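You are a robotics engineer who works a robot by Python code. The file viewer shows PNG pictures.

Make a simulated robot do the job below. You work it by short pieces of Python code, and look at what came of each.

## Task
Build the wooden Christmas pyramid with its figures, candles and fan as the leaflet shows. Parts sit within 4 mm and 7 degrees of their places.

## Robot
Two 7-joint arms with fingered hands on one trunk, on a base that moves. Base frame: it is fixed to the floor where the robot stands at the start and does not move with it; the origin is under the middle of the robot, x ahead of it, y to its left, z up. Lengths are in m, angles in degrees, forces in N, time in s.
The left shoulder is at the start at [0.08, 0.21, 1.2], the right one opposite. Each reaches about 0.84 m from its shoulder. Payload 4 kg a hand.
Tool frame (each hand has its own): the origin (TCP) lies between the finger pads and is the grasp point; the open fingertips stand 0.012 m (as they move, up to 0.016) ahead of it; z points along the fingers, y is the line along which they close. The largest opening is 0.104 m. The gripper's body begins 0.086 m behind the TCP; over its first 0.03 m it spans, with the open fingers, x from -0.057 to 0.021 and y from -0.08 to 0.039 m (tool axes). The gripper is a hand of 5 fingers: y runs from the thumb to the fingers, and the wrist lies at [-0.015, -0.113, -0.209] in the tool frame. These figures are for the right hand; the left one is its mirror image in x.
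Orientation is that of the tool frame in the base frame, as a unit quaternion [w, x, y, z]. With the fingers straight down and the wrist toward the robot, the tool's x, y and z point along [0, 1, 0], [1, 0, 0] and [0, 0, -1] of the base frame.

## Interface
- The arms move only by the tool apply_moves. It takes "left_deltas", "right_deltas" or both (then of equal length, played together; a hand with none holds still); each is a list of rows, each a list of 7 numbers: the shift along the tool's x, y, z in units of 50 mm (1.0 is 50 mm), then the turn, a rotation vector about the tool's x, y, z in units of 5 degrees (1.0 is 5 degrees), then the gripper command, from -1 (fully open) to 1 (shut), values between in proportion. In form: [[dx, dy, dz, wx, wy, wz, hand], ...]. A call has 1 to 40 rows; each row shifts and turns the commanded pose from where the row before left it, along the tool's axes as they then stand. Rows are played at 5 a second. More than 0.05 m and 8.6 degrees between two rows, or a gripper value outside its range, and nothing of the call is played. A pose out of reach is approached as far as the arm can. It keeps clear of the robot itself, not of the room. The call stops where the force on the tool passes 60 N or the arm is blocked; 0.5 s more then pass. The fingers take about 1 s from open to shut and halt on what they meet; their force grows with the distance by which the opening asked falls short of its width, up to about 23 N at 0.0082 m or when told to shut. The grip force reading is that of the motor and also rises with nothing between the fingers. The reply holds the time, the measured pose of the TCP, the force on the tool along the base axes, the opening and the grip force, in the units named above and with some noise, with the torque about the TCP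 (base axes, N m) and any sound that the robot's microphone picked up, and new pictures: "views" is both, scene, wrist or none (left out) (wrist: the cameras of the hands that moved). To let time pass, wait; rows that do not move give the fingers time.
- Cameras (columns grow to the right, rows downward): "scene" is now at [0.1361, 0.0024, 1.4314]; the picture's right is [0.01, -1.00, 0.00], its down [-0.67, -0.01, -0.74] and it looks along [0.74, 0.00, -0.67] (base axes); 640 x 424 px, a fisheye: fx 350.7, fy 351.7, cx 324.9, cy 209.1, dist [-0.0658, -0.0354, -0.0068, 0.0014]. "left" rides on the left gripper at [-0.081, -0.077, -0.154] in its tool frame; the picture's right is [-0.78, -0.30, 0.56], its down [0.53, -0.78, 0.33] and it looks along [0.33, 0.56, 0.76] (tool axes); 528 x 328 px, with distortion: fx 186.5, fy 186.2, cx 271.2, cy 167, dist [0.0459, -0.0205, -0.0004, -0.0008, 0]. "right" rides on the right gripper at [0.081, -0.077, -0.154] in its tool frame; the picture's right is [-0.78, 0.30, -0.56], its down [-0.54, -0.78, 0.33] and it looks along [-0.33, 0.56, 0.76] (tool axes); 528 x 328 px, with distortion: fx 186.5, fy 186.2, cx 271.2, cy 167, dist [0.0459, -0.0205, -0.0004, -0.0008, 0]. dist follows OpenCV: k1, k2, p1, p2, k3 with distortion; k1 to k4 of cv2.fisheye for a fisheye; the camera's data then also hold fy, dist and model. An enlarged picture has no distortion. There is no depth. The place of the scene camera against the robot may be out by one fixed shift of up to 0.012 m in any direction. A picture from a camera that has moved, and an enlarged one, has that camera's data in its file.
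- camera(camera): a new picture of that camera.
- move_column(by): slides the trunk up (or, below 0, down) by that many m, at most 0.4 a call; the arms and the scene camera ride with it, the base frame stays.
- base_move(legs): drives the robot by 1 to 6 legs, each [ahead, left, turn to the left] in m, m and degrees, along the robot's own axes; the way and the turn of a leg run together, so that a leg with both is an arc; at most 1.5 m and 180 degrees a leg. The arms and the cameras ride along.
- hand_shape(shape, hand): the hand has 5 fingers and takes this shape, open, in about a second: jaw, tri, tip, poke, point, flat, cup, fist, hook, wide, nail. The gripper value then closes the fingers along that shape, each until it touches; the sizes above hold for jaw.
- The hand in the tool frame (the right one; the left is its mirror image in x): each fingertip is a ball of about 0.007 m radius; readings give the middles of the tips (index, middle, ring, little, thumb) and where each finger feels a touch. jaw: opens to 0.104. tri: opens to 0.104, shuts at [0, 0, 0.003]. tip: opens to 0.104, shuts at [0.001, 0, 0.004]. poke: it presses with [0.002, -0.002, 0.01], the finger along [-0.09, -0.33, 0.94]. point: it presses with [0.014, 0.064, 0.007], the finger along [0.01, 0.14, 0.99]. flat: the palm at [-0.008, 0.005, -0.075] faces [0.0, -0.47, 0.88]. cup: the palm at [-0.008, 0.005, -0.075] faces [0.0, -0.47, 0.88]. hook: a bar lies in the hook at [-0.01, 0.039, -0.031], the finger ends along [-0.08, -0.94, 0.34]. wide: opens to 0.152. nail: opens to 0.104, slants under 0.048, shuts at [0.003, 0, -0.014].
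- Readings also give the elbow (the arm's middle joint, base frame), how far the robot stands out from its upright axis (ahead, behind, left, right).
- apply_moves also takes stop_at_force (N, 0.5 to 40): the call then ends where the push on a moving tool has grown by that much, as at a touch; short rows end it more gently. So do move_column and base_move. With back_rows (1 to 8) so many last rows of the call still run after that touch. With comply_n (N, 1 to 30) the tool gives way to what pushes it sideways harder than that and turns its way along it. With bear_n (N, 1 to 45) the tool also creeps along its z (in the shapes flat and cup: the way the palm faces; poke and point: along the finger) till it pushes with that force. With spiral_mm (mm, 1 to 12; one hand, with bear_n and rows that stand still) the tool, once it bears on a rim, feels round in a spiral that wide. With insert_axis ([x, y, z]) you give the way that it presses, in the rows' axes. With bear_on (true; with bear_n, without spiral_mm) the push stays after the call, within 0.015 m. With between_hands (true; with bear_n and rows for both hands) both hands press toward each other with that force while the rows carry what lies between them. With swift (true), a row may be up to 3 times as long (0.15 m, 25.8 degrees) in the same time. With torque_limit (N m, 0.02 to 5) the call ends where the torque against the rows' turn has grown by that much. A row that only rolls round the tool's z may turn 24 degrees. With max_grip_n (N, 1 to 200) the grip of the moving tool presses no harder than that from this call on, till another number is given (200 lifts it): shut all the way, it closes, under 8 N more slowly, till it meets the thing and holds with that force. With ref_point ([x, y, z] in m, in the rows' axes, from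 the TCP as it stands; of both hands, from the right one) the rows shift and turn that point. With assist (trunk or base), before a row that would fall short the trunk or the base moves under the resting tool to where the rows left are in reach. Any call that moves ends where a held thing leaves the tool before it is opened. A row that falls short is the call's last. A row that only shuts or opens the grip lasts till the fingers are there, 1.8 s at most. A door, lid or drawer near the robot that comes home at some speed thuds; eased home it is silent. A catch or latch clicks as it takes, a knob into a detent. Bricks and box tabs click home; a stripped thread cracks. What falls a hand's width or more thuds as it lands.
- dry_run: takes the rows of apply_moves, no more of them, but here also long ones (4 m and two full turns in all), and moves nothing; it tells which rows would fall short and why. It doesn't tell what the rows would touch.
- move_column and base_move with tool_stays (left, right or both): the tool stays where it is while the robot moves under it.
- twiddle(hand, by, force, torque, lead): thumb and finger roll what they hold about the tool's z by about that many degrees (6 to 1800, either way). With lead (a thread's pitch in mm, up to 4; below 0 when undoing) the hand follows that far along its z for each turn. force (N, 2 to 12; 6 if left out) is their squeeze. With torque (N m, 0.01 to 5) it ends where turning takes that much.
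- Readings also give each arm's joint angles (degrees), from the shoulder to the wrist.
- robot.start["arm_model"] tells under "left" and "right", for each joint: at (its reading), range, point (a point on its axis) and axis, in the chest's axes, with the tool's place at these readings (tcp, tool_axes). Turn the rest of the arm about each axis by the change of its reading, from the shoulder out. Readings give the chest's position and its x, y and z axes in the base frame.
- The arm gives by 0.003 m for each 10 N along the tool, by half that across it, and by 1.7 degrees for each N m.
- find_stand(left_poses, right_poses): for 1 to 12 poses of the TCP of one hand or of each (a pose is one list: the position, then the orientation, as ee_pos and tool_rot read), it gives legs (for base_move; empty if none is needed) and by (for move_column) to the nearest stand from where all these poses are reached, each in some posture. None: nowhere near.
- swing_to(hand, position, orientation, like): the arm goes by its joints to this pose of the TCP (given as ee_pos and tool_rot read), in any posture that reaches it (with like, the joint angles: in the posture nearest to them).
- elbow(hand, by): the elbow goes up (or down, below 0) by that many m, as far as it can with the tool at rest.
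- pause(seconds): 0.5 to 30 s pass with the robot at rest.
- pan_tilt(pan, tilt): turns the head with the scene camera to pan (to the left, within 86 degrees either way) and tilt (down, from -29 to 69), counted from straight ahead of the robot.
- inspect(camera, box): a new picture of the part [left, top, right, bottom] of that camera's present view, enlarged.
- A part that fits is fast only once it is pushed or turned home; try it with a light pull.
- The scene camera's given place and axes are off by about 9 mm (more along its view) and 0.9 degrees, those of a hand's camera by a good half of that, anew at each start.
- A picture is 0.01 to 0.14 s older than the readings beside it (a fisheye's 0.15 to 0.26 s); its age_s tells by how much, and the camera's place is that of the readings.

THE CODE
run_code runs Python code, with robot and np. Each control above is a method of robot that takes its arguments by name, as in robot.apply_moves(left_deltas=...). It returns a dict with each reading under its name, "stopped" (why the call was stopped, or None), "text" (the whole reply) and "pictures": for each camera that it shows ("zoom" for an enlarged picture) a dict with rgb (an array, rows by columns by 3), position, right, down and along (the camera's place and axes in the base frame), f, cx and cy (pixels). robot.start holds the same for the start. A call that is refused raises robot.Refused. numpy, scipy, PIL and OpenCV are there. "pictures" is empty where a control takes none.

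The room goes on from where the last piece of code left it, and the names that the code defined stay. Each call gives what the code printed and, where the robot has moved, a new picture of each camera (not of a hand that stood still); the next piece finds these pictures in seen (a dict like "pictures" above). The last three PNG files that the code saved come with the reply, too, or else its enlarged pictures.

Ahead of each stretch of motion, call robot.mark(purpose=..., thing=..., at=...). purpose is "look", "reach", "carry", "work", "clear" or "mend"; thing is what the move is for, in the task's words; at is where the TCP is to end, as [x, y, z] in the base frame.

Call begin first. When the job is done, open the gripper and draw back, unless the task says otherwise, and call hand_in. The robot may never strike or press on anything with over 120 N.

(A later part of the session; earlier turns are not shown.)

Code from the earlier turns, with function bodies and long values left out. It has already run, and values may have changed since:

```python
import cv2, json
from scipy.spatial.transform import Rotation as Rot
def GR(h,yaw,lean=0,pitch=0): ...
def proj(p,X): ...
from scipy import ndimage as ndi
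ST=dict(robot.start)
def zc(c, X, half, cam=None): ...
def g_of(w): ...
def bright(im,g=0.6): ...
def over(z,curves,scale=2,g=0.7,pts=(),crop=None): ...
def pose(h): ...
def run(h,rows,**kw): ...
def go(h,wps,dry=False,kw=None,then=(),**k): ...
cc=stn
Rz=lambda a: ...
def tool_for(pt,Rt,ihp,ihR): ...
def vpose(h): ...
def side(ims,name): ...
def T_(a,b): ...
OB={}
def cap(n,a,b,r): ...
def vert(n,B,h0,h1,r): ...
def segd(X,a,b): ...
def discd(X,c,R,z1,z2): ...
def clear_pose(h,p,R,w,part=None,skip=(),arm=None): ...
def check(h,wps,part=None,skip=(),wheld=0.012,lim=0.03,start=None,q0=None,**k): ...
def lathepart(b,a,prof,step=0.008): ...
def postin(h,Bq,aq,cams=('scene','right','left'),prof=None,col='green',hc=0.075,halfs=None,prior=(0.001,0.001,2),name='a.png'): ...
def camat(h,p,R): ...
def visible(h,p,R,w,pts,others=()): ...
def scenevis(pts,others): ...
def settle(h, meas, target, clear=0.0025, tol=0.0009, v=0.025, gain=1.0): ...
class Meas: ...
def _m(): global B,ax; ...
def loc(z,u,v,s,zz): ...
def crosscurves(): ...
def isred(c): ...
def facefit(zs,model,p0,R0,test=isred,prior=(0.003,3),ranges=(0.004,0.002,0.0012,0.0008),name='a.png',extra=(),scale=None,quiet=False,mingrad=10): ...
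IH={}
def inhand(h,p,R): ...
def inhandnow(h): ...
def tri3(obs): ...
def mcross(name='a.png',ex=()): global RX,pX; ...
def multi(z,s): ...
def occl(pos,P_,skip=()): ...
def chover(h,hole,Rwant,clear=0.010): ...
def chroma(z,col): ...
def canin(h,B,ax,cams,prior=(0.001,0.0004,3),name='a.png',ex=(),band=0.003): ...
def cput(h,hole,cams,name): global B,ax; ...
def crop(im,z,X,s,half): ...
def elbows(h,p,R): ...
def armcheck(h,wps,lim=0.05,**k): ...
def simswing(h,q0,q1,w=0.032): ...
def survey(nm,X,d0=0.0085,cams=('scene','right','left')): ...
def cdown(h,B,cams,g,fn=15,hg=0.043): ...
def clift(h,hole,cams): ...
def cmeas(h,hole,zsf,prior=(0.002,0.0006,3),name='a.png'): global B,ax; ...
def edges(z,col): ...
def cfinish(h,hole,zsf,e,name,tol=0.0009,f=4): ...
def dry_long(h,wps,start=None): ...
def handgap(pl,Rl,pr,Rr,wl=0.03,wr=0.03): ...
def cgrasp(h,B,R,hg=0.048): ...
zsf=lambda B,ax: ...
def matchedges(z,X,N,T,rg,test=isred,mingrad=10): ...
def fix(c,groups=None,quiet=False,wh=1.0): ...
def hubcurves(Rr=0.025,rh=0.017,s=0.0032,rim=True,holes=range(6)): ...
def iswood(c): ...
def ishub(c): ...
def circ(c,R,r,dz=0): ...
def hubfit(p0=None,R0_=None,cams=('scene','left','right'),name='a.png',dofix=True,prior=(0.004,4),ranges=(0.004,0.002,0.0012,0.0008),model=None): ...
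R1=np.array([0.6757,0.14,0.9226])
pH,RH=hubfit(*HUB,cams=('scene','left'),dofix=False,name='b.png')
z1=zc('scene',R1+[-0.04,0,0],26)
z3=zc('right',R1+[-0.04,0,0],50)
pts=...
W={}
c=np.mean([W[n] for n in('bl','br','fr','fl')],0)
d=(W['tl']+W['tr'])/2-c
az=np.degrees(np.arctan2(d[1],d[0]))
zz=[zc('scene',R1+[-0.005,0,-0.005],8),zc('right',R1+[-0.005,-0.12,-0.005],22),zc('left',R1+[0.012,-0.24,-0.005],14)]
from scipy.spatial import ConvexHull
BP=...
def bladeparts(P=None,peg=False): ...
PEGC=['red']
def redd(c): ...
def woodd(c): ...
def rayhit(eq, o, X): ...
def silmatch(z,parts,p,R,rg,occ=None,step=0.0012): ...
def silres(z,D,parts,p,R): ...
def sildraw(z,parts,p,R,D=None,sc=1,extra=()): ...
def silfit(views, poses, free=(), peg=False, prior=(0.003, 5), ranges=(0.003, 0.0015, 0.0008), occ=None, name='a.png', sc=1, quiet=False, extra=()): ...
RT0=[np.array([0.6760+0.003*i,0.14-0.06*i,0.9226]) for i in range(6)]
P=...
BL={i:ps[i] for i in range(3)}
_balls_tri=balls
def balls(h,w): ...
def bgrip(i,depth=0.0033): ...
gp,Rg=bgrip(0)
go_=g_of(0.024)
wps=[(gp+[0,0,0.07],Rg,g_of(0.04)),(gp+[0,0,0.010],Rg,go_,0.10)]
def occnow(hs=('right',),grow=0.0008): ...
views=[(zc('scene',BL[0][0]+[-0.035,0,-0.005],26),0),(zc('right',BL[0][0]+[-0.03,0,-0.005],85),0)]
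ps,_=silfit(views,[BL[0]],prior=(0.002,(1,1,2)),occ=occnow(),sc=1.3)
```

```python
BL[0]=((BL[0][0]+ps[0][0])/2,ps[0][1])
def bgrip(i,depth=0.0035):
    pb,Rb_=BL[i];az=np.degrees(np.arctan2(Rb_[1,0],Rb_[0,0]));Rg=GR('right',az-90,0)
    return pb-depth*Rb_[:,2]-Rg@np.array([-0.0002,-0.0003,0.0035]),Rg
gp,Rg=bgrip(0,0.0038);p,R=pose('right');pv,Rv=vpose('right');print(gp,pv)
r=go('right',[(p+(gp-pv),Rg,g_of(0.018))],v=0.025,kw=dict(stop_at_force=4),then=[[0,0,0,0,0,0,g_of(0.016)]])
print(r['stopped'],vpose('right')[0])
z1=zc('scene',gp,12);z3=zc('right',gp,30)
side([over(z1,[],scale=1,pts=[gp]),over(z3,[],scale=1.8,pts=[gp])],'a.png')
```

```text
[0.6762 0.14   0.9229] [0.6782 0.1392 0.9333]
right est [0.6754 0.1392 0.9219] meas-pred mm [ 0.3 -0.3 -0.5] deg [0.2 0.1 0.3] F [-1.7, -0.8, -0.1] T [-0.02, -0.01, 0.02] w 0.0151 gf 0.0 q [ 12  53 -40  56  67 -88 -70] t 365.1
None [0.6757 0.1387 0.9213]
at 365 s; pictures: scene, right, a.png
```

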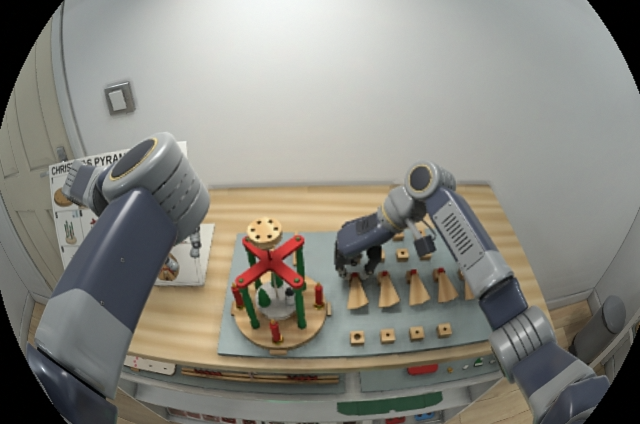

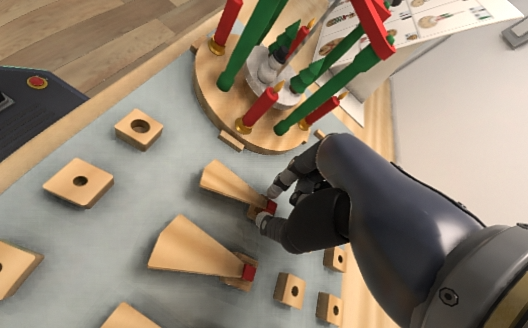

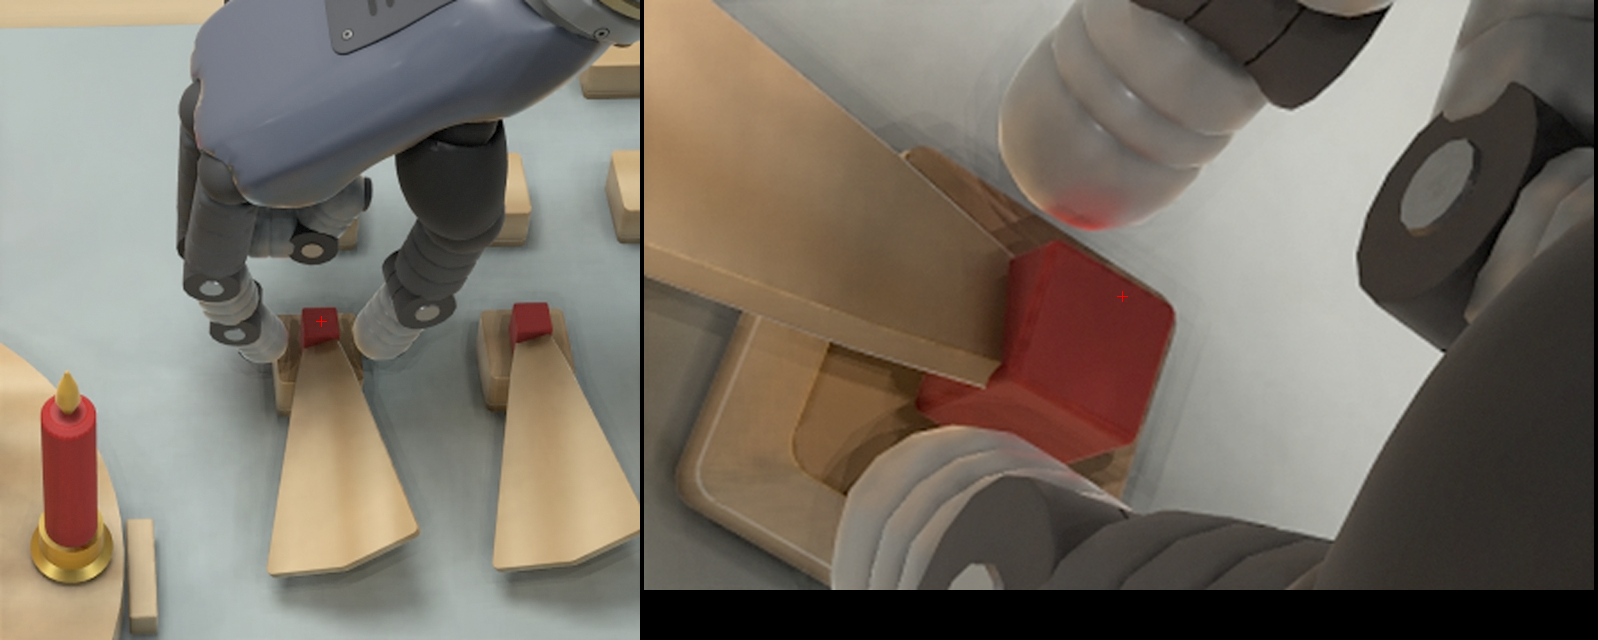

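```python
def rootintool(i,name='a.png',half=85):
    fix('right',quiet=True)
    views=[(zc('scene',BL[i][0]+[-0.035,0,-0.005],26),0),(zc('right',BL[i][0]+[-0.03,0,-0.005],half),0)]
    pv,Rv=vpose('right');T=np.array(ST['right_fingertips'])[[0,4]];TW=pv+T@Rv.T
    ps,_=silfit(views,[BL[i]],prior=(0.001,(1,1,2)),occ=occnow(),sc=1.3,extra=[TW],name=name)
    pb,Rb_=ps[0];print('tips in blade frame mm',((TW-pb)@Rb_*1e3).round(1).tolist())
    return ps[0],TW
b_,TW=rootintool(0)
z3=zc('right',gp,30);z1=zc('scene',gp,12)
def ballc(z,X,r):
    d=X-cc(z)['position'];d/=np.linalg.norm(d);u=np.cross(d,[0,0,1]);u/=np.linalg.norm(u);v=np.cross(d,u);a=np.linspace(0,2*np.pi,50);return X+r*(np.cos(a)[:,None]*u+np.sin(a)[:,None]*v)
side([sildraw(z,bladeparts(),*b_,None,s,extra=[TW,ballc(z,TW[0],0.007),ballc(z,TW[1],0.007)]) for z,s in((z1,1),(z3,1.8))],'b.png')
```

```text
blade 0 [0.6764 0.14   0.9229] az/droop/roll [-177.3    2.8    0.1] sd [0.16 0.16 0.33] [0.5 0.4 0.2]
  inl [(74, 77), (69, 72)] {}
tips in blade frame mm [[2.1, -16.0, -3.4], [0.7, 15.0, -3.5]]
at 365 s; pictures: a.png, b.png
```

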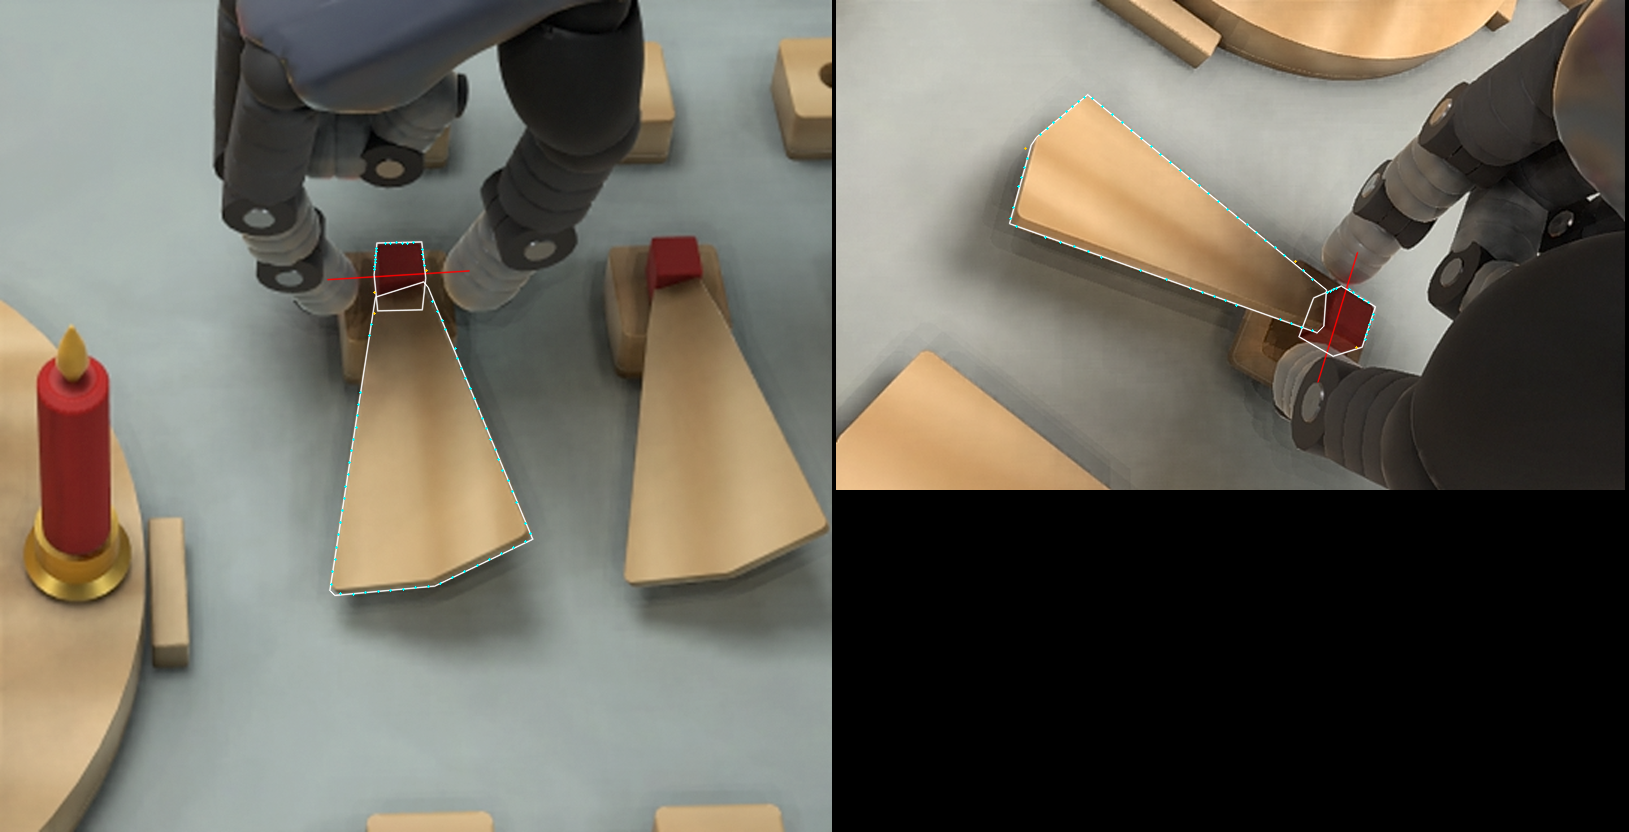

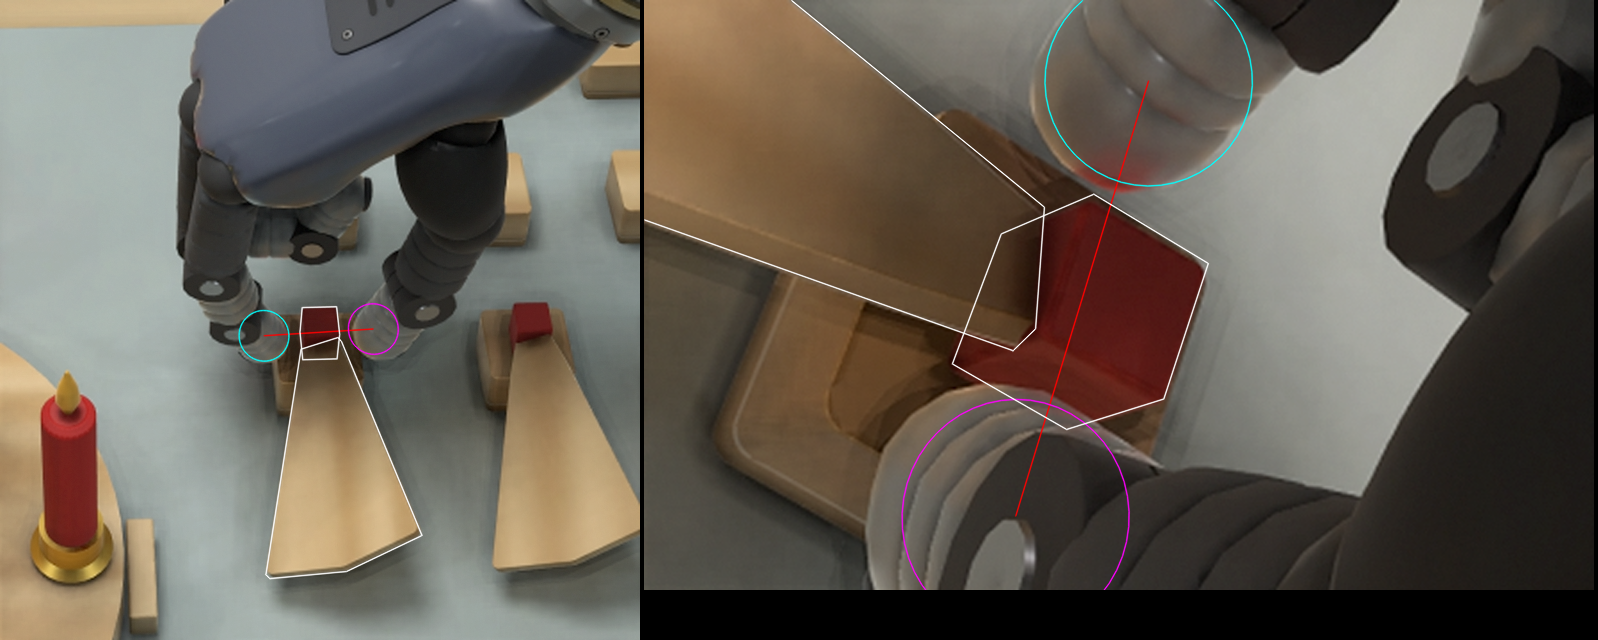

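```python
r=run('right',[[-0.02,-0.008,0,0,0,0,g_of(0.012)],[0,0,0,0,0,0,g_of(0.007)],[0,0,0,0,0,0,1],[0,0,0,0,0,0,1]],max_grip_n=12)
b_,TW=rootintool(0)
z3=zc('right',gp,30);z1=zc('scene',gp,12)
side([sildraw(z,bladeparts(),*b_,None,s,extra=[TW,ballc(z,TW[0],0.007),ballc(z,TW[1],0.007)]) for z,s in((z1,1),(z3,1.8))],'b.png')
```

```text
>> left_mean force: [-0.15, -0.1, -0.05]
  >> right_mean force: [0.0, 0.33, -0.12]
right est [0.6766 0.1389 0.922 ] meas-pred mm [0.3 0.1 0.4] deg [0.1 0.1 0.2] F [0.7, 1.1, 0.8] T [-0.01, -0.03, -0.03] w 0.0118 gf 11.9 q [ 12  54 -40  56  67 -88 -70] t 366.6
  touch [[0.0016, 0.0045, 0.0035], None, None, None, [0.0013, -0.005, 0.0021]] tips [[0.0013, 0.0098, 0.0029], [-0.0081, -0.0028, -0.0573], [-0.0002, -0.0107, 0.0021]]
blade 0 [0.6766 0.1393 0.9242] az/droop/roll [-175.7    1.5   -0.1] sd [0.18 0.27 0.39] [0.6 0.4 0.3]
  inl [(57, 63), (56, 56)] {}
tips in blade frame mm [[0.7, -11.1, -3.5], [-0.4, 9.4, -2.8]]
at 367 s; pictures: scene, right, a.png, b.png
```

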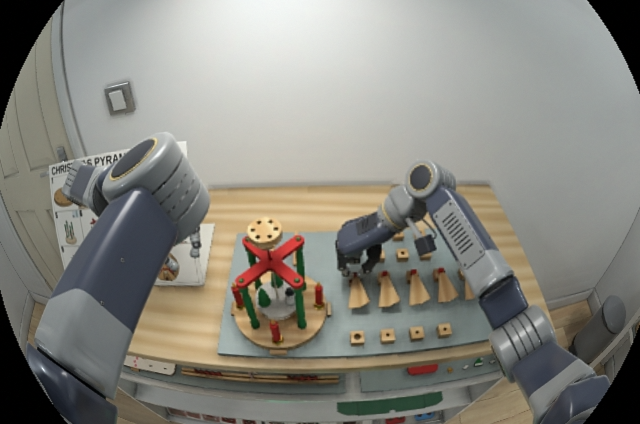

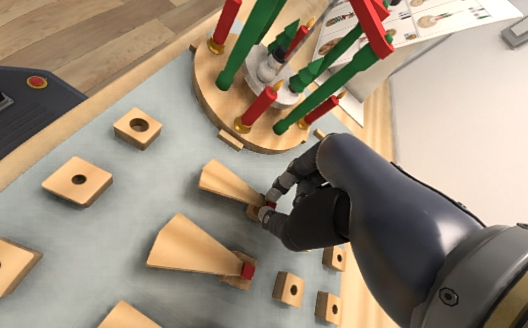

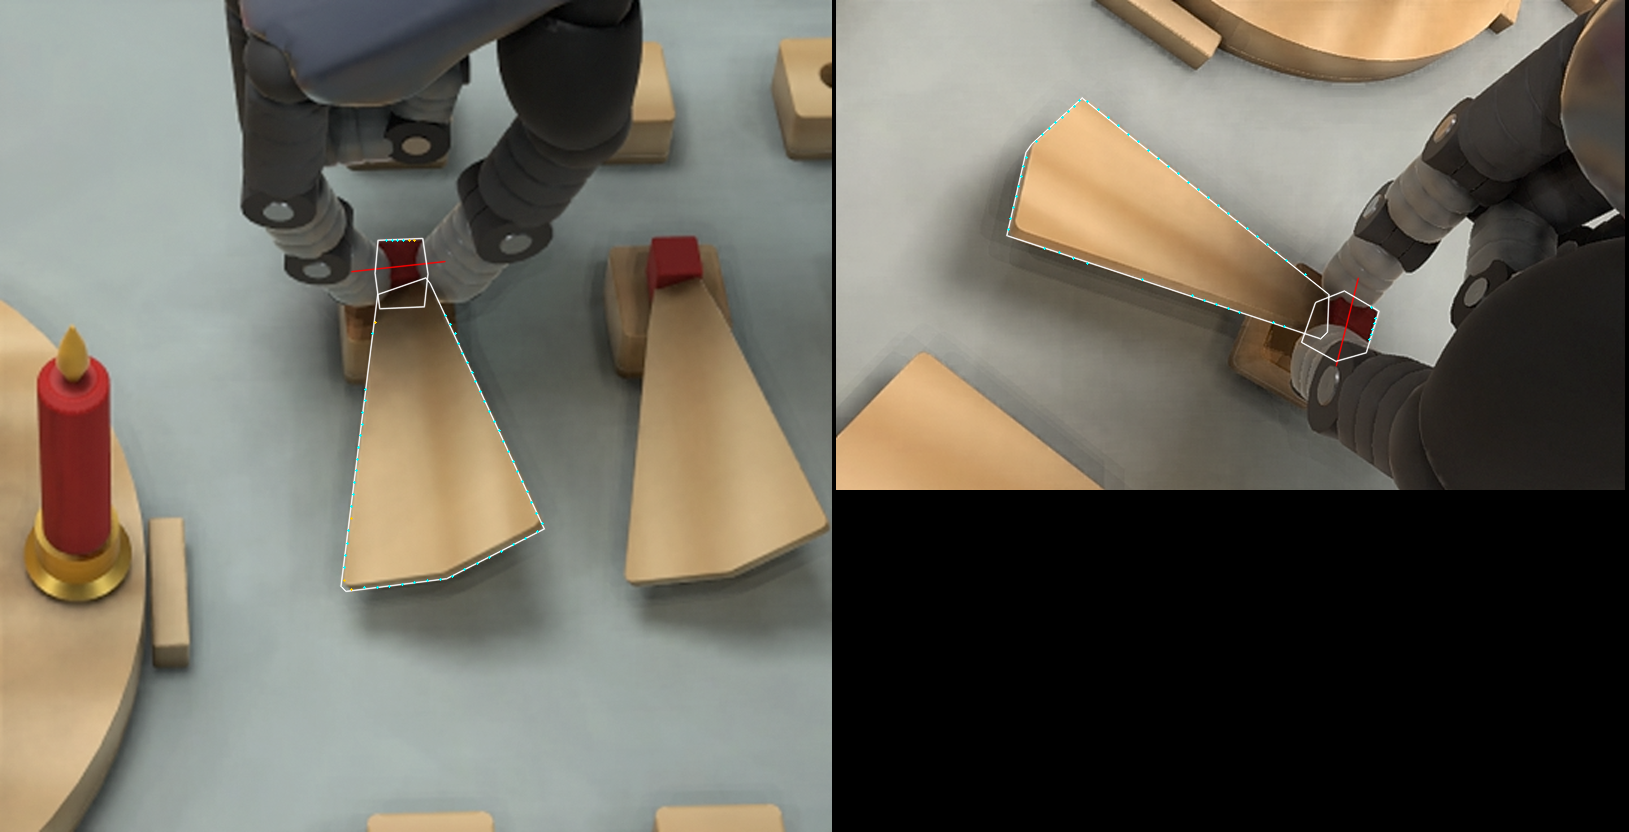

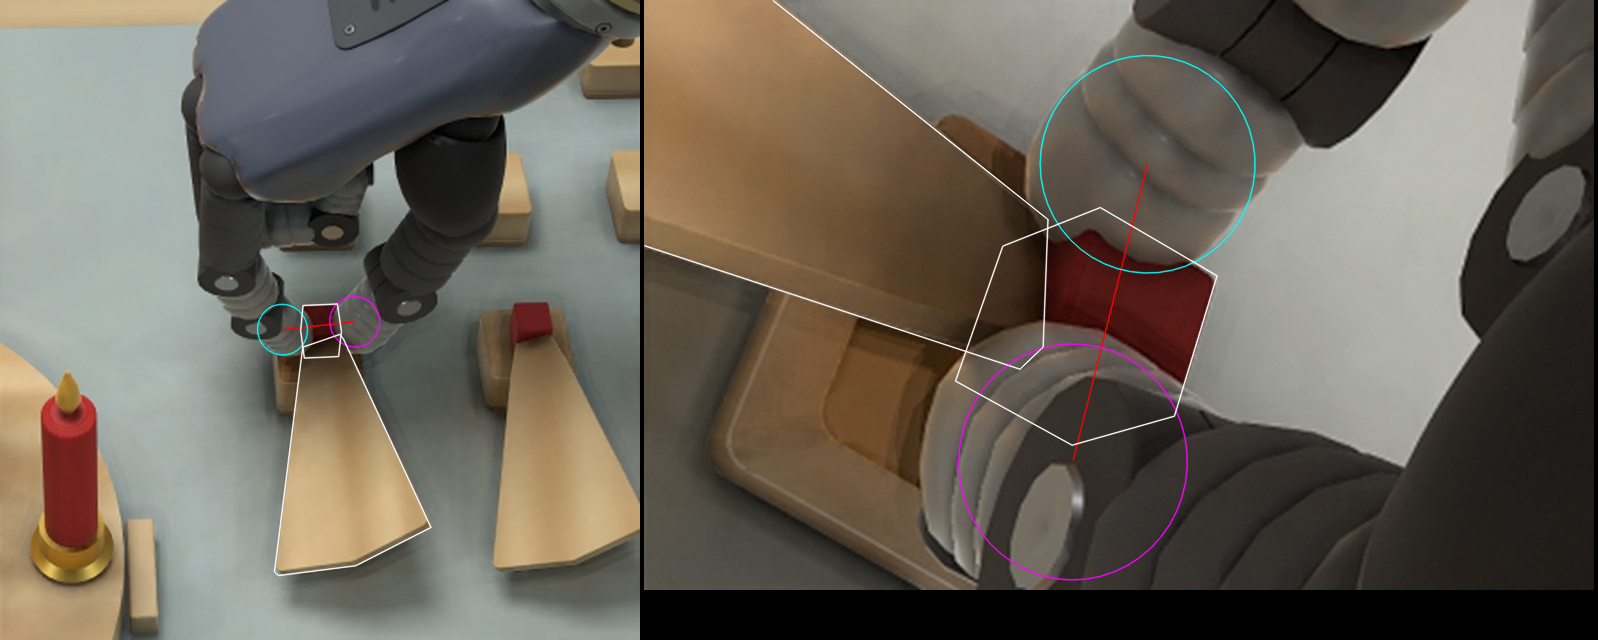

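```python
inhand('right',*b_)
p,R=pose('right')
robot.mark(purpose='carry',thing='blade 1',at=[0.590,0.290,1.128])
r=go('right',[(p+[0,0,0.016],None,1,0.035),(p+[0,0,0.05],None,1,0.08)],blend=0.004,then=[[0,0,0,0,0,0,1]]*2)
fix('scene',quiet=True);fix('right');fix('left',quiet=True)
pb,Rb_=inhandnow('right')
views=[(zc('scene',pb+Rb_@[0.035,0,-0.005],28),0),(zc('right',pb+Rb_@[0.03,0,-0.005],85),0)]
ps,_=silfit(views,[(pb,Rb_)],prior=(0.002,(3,5,3)),occ=occnow(),sc=1.3)
z2=zc('left',pb,25);z3=zc('right',pb-[0,0,0.015],30)
side([sildraw(z,bladeparts(peg=True),*ps[0],None,s) for z,s in((z2,1.5),(z3,1.8))],'b.png')
```

```text
>> left_mean force: [0.15, 0.17, 0.06]
  >> right_mean force: [-0.15, -0.19, 0.27]
right est [0.6762 0.1393 0.9726] meas-pred mm [-1.   1.   1.5] deg [-0.   0.  -0.3] F [-0.5, -0.6, 0.3] T [-0.05, 0.02, 0.01] w 0.0118 gf 12.1 q [ 13  57 -38  60  68 -93 -64] t 368.3
  touch [[0.0007, 0.0053, 0.0025], None, None, None, [0.0004, -0.0048, 0.0019]] tips [[0.0005, 0.0088, 0.0029], [-0.008, -0.0034, -0.059], [-0.0002, -0.0107, 0.0021]]
right fix holes 4 res 0.45 edges (240, 0.07) corr [0.1 0.  0.7] [ 0.04 -0.02 -0.  ]
blade 0 [0.6758 0.1397 0.9738] az/droop/roll [-175.8    1.7    0. ] sd [0.18 0.26 0.38] [0.6 0.5 0.3]
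  inl [(53, 57), (59, 59)] {}
at 368 s; pictures: scene, right, a.png, b.png
```

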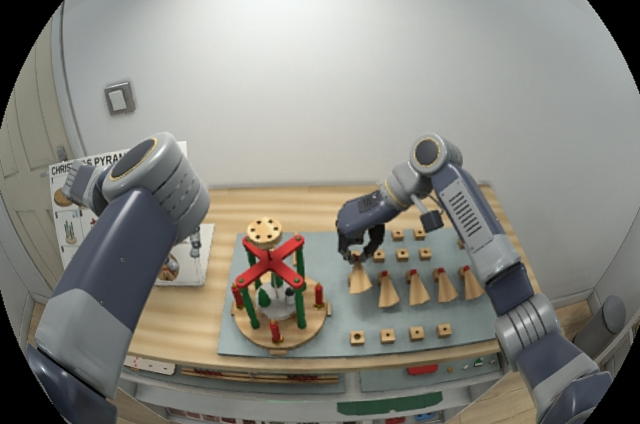

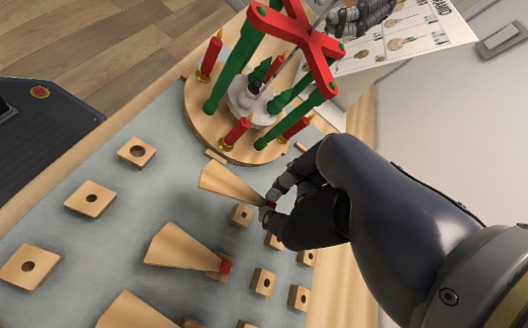

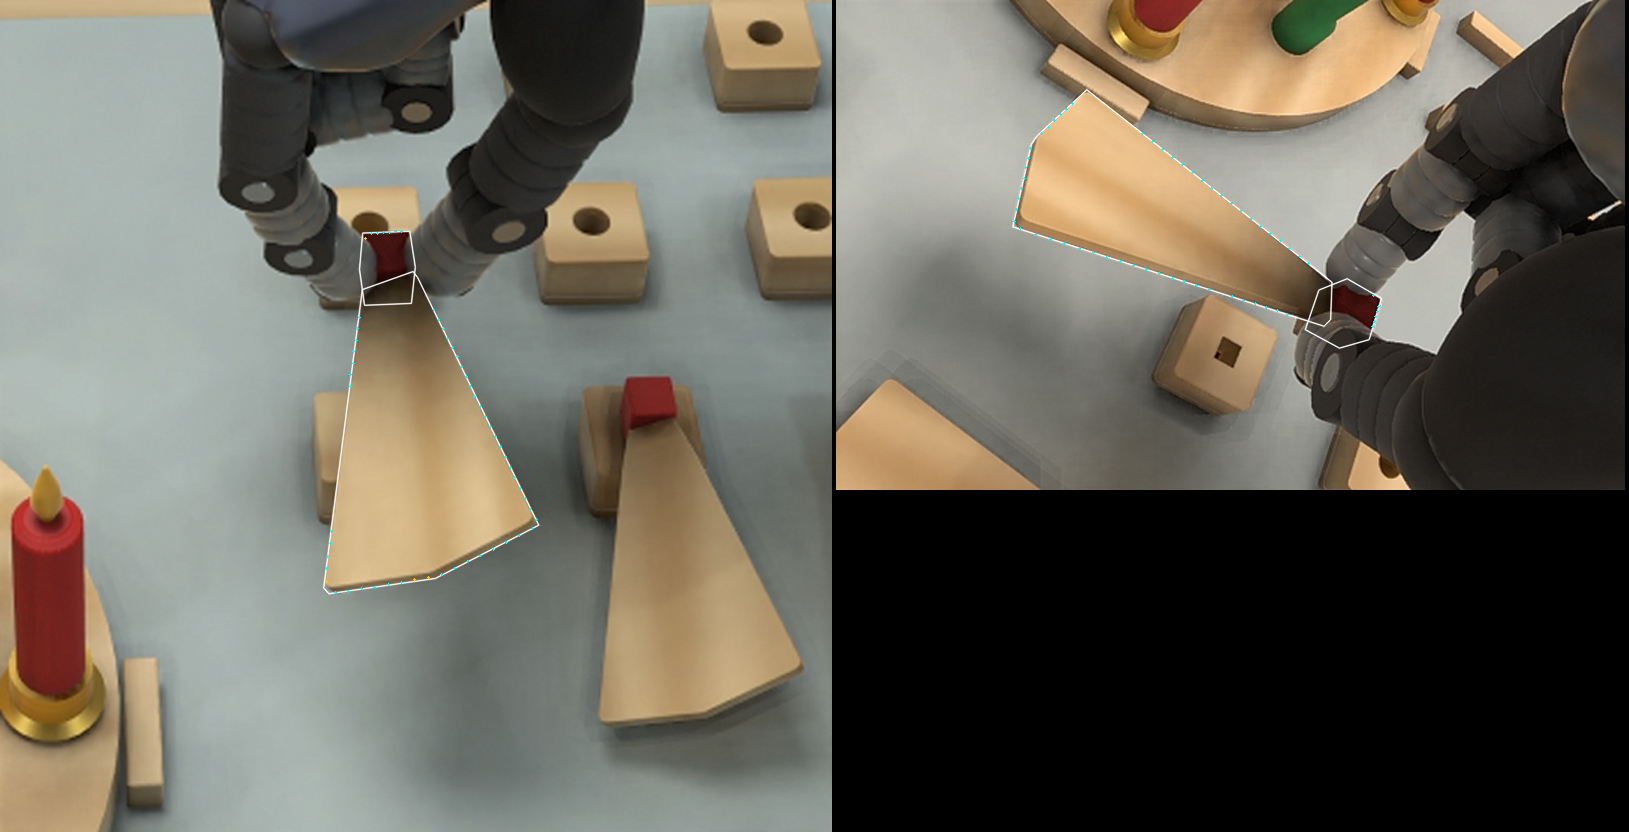

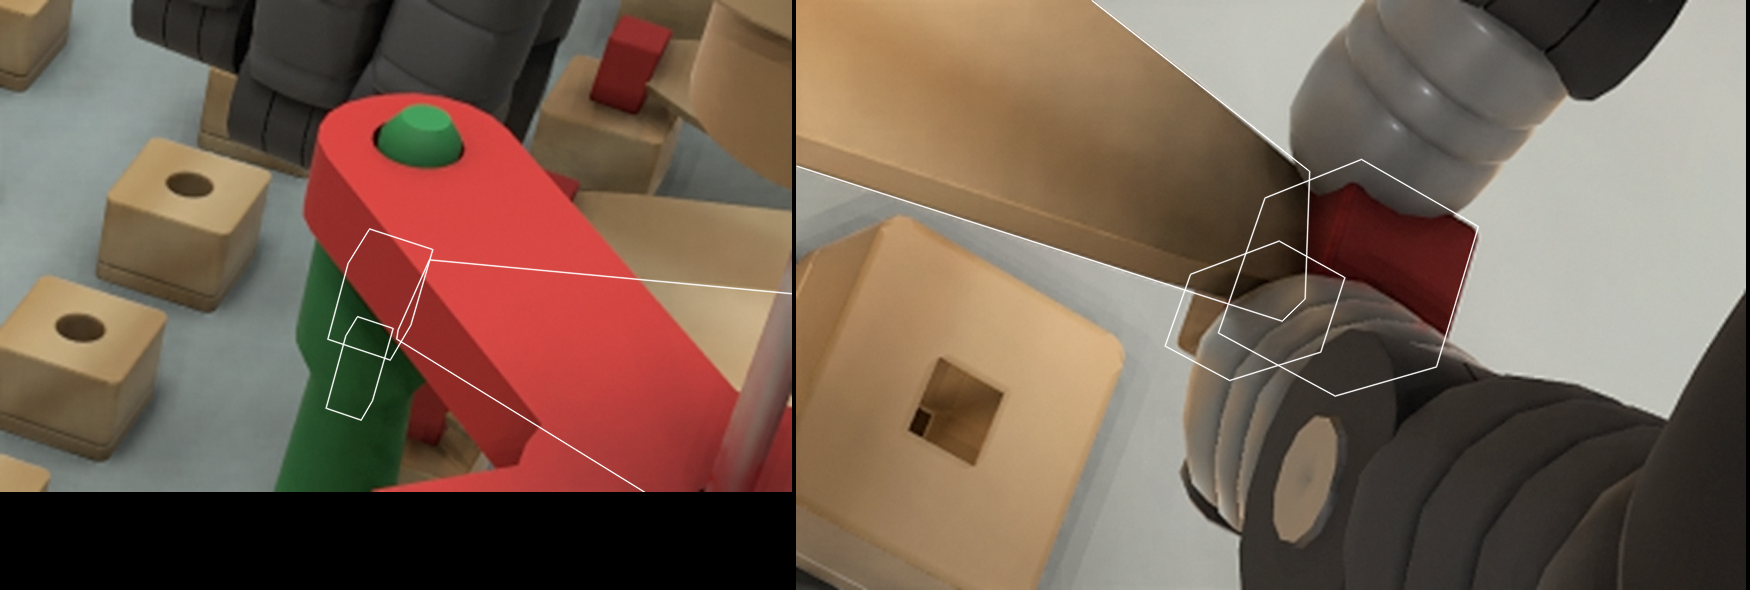

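```python
inhand('right',*ps[0]);PEGC[0]='wood';HUB=[pH.copy(),RH.copy()];OB.pop('bl0')
def holepose(az,H=None):
    pH,RH=H or HUB;y0=np.degrees(np.arctan2(RH[1,0],RH[0,0]));k=round((az-y0)/60);Rk=RH@Rz(60*k);return pH+0.017*Rk[:,0],Rk
def bladeballs():
    c,s=np.cos(BP['pitch']),np.sin(BP['pitch']);X=[[0,0,-0.006],[0,0,-0.0195]];r=[0.007,0.004]
    for x in np.linspace(0.01,0.071,8):
        w=BP['w0']+(BP['w1']-BP['w0'])*(x-BP['a'])/(BP['x1']-BP['a'])-0.002
        for y in(-w,0,w):X.append([x,y*c,BP['z0']+y*s]);r.append(0.003)
    return np.array(X),np.array(r)
def heldpart():
    X,r=bladeballs();ihp,ihR=IH['right'];return ihp+X@ihR.T,r
def RY(a):return Rot.from_euler('y',a,degrees=True).as_matrix()
hc,Rk=holepose(155)
ph,Rh=tool_for(hc+Rk[:,2]*(0.024+0.007),Rk@RY(0.5),*IH['right']);print(hc,ph)
p,R=pose('right')
wps=[(np.array([0.672,0.150,1.13]),None,1),(np.array([0.625,0.235,1.17]),Rz(8)@Rh,1),(ph,Rh,1,0.10)]
q=check('right',wps,part=heldpart(),v=0.17,blend=0.04)
go('right',wps,dry=True,v=0.17,blend=0.04)
o=[('right',ph,Rh,0.008)]
visible('left',*pose('left'),0.028,{'peg':hc+[0,0,0.01],'hole':hc},others=o)
scenevis({'peg':hc+[0,0,0.01],'hole':hc,'hub':pH},o+[('left',*pose('left'),0.028)])
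```

```text
[0.59   0.29   1.1145] [0.5907 0.291  1.1453]
  clear mm (row,ball): {'hub': (7, 13, 45), 'rod': (26, 13, 45)} q end [ -5.  72. -40.  82.  56. -96.   1.]
13 rows: every row is in reach
  cam [0.579 0.516 1.202] peg:(368,51) 0.24m 6 | hole:(364,62) 0.24m 14
  scene {'peg': 3, 'hole': 8, 'hub': -1}
at 368 s; pictures: scene
```

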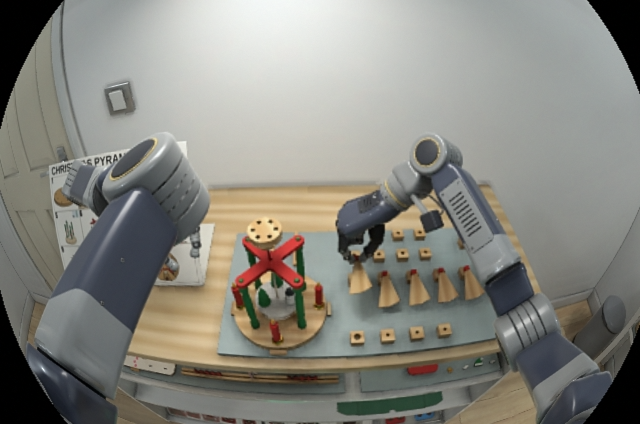

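```python
wps=[(np.array([0.672,0.150,1.13]),None,1),(np.array([0.620,0.245,1.172]),Rz(8)@Rh,1),(ph+[0,0,0.001],Rh,1,0.09)]
r=go('right',wps,v=0.17,blend=0.04,then=[[0,0,0,0,0,0,1]]*2)
for c in('scene','left','right'):fix(c)
pb,Rb_=inhandnow('right');print(pb)
views=[(zc('scene',pb+Rb_@[0.03,0,-0.005],42),0),(zc('left',pb+Rb_@[0.03,0,-0.005],75),0),(zc('right',pb+Rb_@[0.03,0,-0.005],85),0)]
ps,_=silfit(views,[(pb,Rb_)],prior=(0.002,(3,5,3)),occ=occnow(),sc=1.0)
z1=zc('scene',pb-[0,0,0.02],16);z2=zc('left',pb-[0,0,0.02],24)
side([sildraw(z,[],*ps[0],None,s) for z,s in((z1,1.1),(z2,2))],'b.png')
```

```text
>> left_mean force: [0.04, 0.0, -0.02]
  >> right_mean force: [-0.06, -0.22, 0.01]
right est [0.5904 0.2909 1.1453] meas-pred mm [-0.4 -0.2 -1.5] deg [-0.   0.1 -0.2] F [0.2, -0.1, 0.3] T [-0.06, -0.02, 0.04] w 0.0118 gf 12.1 q [ -4  71 -40  83  56 -96   2] t 372.2
  touch [[0.0014, 0.0037, 0.0025], None, None, None, [0.0006, -0.0054, 0.0027]] tips [[0.0005, 0.0088, 0.0029], [-0.008, -0.0034, -0.059], [-0.0002, -0.0107, 0.0021]]
scene fix holes 11 res 0.32 edges (254, 0.07) corr [-0.  -0.1 -0. ] [-0.    0.03 -0.08]
left fix holes 8 res 0.19 edges (293, 0.08) corr [-0.6 -0.1  0.5] [ 0.05  0.07 -0.01]
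right fix holes 3 res 0.3 edges (193, 0.08) corr [ 1.1 -0.5 -0.7] [ 0.03  0.07 -0.13]
[0.5902 0.2904 1.146 ]
blade 0 [0.59   0.2901 1.1465] az/droop/roll [154.5   1.    1.7] sd [0.25 0.4  0.33] [0.8 0.4 0.6]
  inl [(12, 17), (35, 36), (16, 26)] {}
at 372 s; pictures: scene, right, a.png, b.png
```

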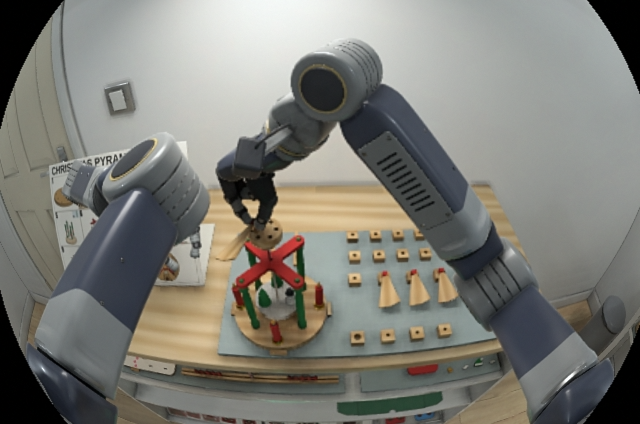

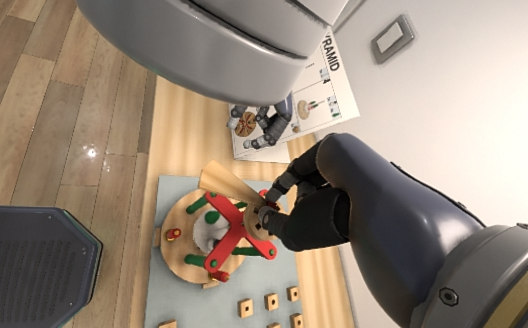

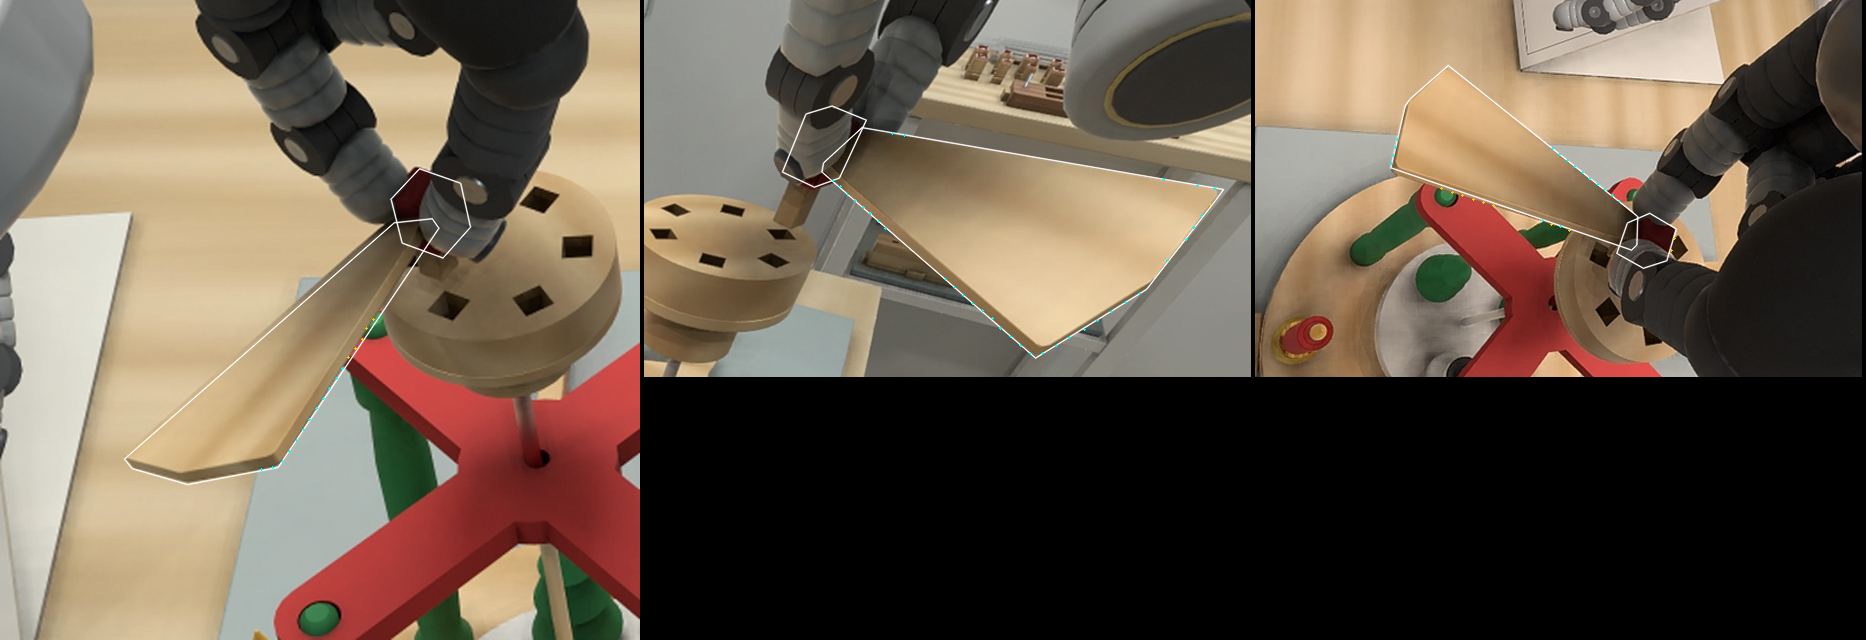

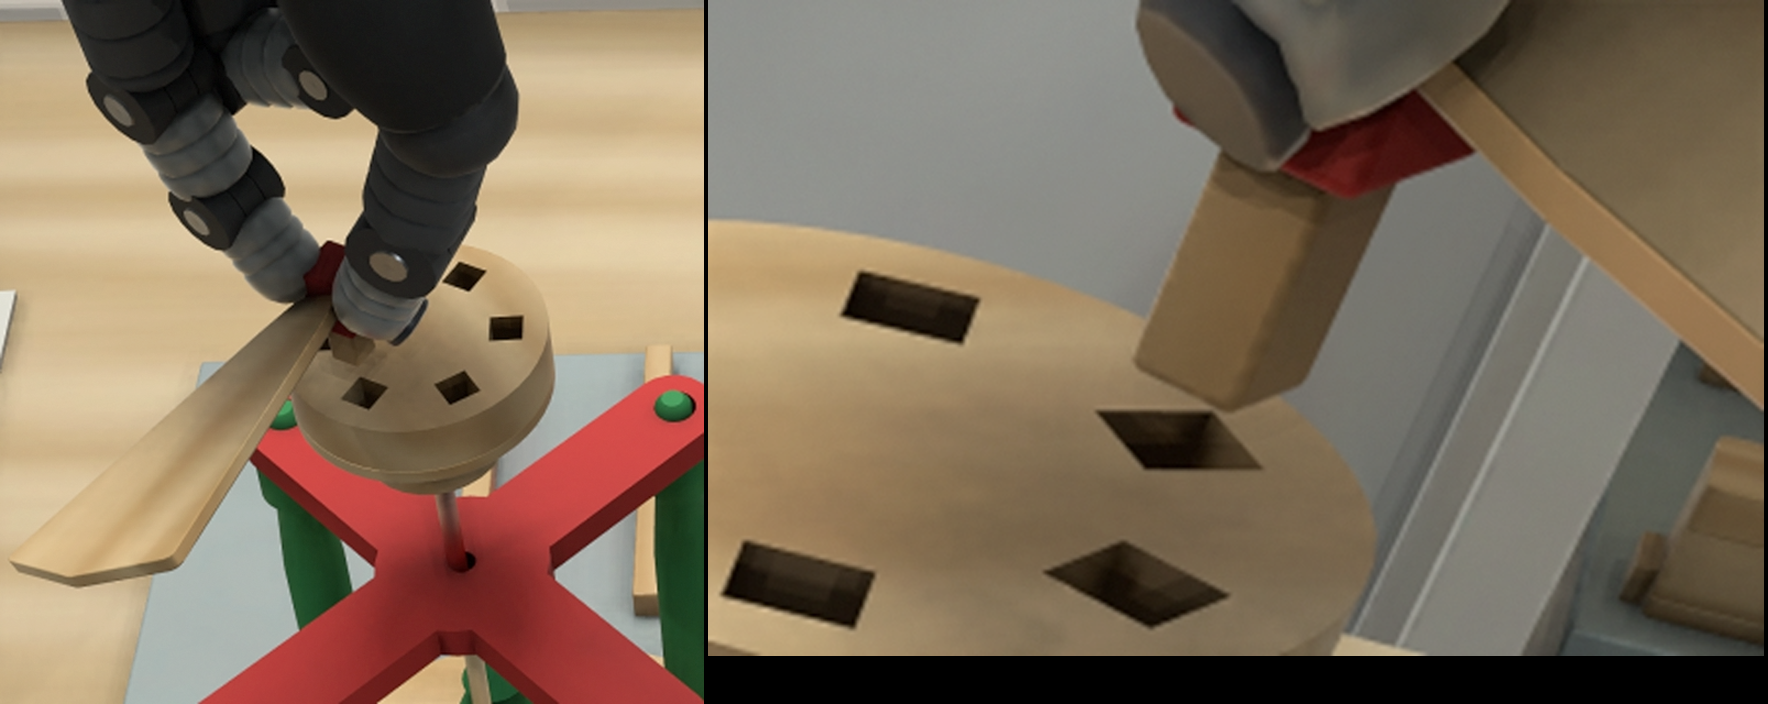

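```python
def silmatch(z,parts,p,R,rg,occ=None,step=0.0012):
    zq=cc(z);o=np.array(zq['position'])
    if 'blur' not in z:z['blur']=ndi.gaussian_filter(z['rgb'].astype(float),(0.8,0.8,0))
    im=z['blur'];H,W=im.shape[:2];Vs=[p+V@R.T for V,_ in parts];EQ=[ConvexHull(V).equations for V in Vs];out=[]
    for k,(V,(V0,col)) in enumerate(zip(Vs,parts)):
        uv=proj(zq,V);hv=ConvexHull(uv).vertices;test=redd if col=='red' else woodd;pg=k==2
        for i,j in zip(hv,np.roll(hv,-1)):
            L=np.linalg.norm(V[i]-V[j]);n_=int(L/(0.0005 if pg else step if L<0.02 else 2.2*step))
            if n_<3:continue
            t=(np.arange(n_)+0.5)/n_;t=t[(t*L>0.0008)&((1-t)*L>0.0008)];X=V[i]+t[:,None]*(V[j]-V[i]);ok=np.ones(len(t),bool)
            for m,eq in enumerate(EQ):
                if m!=k:e2=eq.copy();e2[:,3]-=0.0004;ok&=~rayhit(e2,o,X)
            if occ is not None:ok&=np.array([(segd(occ[0],o,x)-occ[1]).min()>0 for x in X],bool)
            if pg:ok&=((X-HUB[0])@HUB[1][:,2]>0.0002)|(np.linalg.norm((X-HUB[0])[:,:2],axis=1)>0.03)
            q=proj(zq,X);d=uv[j]-uv[i];n=np.array([d[1],-d[0]])/np.linalg.norm(d)
            if n@(uv[i]-uv.mean(0))<0:n=-n
            ppm=z['f']/((X-o)@np.array(zq['along']));Lp=max(2.5,rg*np.median(ppm));ts=np.arange(-Lp-3,Lp+3.01,0.25);Q=q[:,None]+ts[None,:,None]*n
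            ok&=(Q.min(1)>0).all(1)&(Q[...,0].max(1)<W-1)&(Q[...,1].max(1)<H-1)
            tv=d/np.linalg.norm(d)
            C=np.mean([np.stack([ndi.map_coordinates(im[...,c],[Q[...,1]+e*tv[1],Q[...,0]+e*tv[0]],order=1,mode='nearest') for c in range(3)],-1) for e in(-1.5,0,1.5)],0)
            G=np.linalg.norm(C[:,4:]-C[:,:-4],axis=2);tg=ts[2:-2]
            for s in np.nonzero(ok)[0]:
                g_=G[s];J=np.arange(10,len(g_)-10);J=J[(g_[J]>=g_[J-1])&(g_[J]>g_[J+1])&(g_[J]>(2.5 if pg else 4.5))]
                J=[a for a in J if (test(C[s,a-8]) or(pg and C[s,a-8,0]>30 and C[s,a-8,0]>1.25*C[s,a-8,2] and C[s,a-8,0]<1.7*C[s,a-8,1])) and(col=='wood' or not test(C[s,a+12]))]
                if J:
                    a=max(J,key=lambda a:min(g_[a],14)*(1-0.5*abs(tg[a])/Lp)*(1 if not test(C[s,a+12]) else 0.7));out.append((k,i,j,t[s],*(q[s]+tg[a]*n),*n,ppm[s]))
    return np.array(out).reshape(-1,9)
BP.update(ps=0.003,pl=0.0115)
pb,Rb_=ps[0]
vw=[(zc('scene',pb-[0,0,0.02],16),0),(zc('left',pb-[0,0,0.018],26),0),(zc('right',pb+Rb_@[0.03,0,-0.005],85),0),(zc('left',pb+Rb_@[0.03,0,-0.005],75),0)]
ps,P=silfit(vw,[(pb,Rb_)],free=('ps','pl','h','z0','th','pitch','a'),peg=True,prior=(0.002,(3,3,3)),occ=occnow(),sc=1.0,ranges=(0.002,0.001,0.0006,0.0004))
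side([sildraw(z,bladeparts(P,True),*ps[0],silmatch(z,bladeparts(P,True),*ps[0],0.0004,occnow()),s) for z,s in((vw[0][0],1.2),(vw[1][0],2.2))],'b.png')
```

```text
blade 0 [0.5903 0.2904 1.1461] az/droop/roll [154.9   1.2   1.6] sd [0.2  0.4  0.96] [1.5 0.3 0.4]
  inl [(32, 44), (51, 52), (48, 72), (103, 104)] {'ps': (np.float64(2.76), np.float64(0.1)), 'pl': (np.float64(10.19), np.float64(0.53)), 'h': (np.float64(12.34), np.float64(1.15)), 'z0': (np.float64(-4.63), np.float64(0.96)), 'th': (np.float64(2.06), np.float64(0.25)), 'pitch': (np.float64(489.25), np.float64(25.53)), 'a': (np.float64(4.73), np.float64(0.6))}
at 372 s; pictures: a.png, b.png
```

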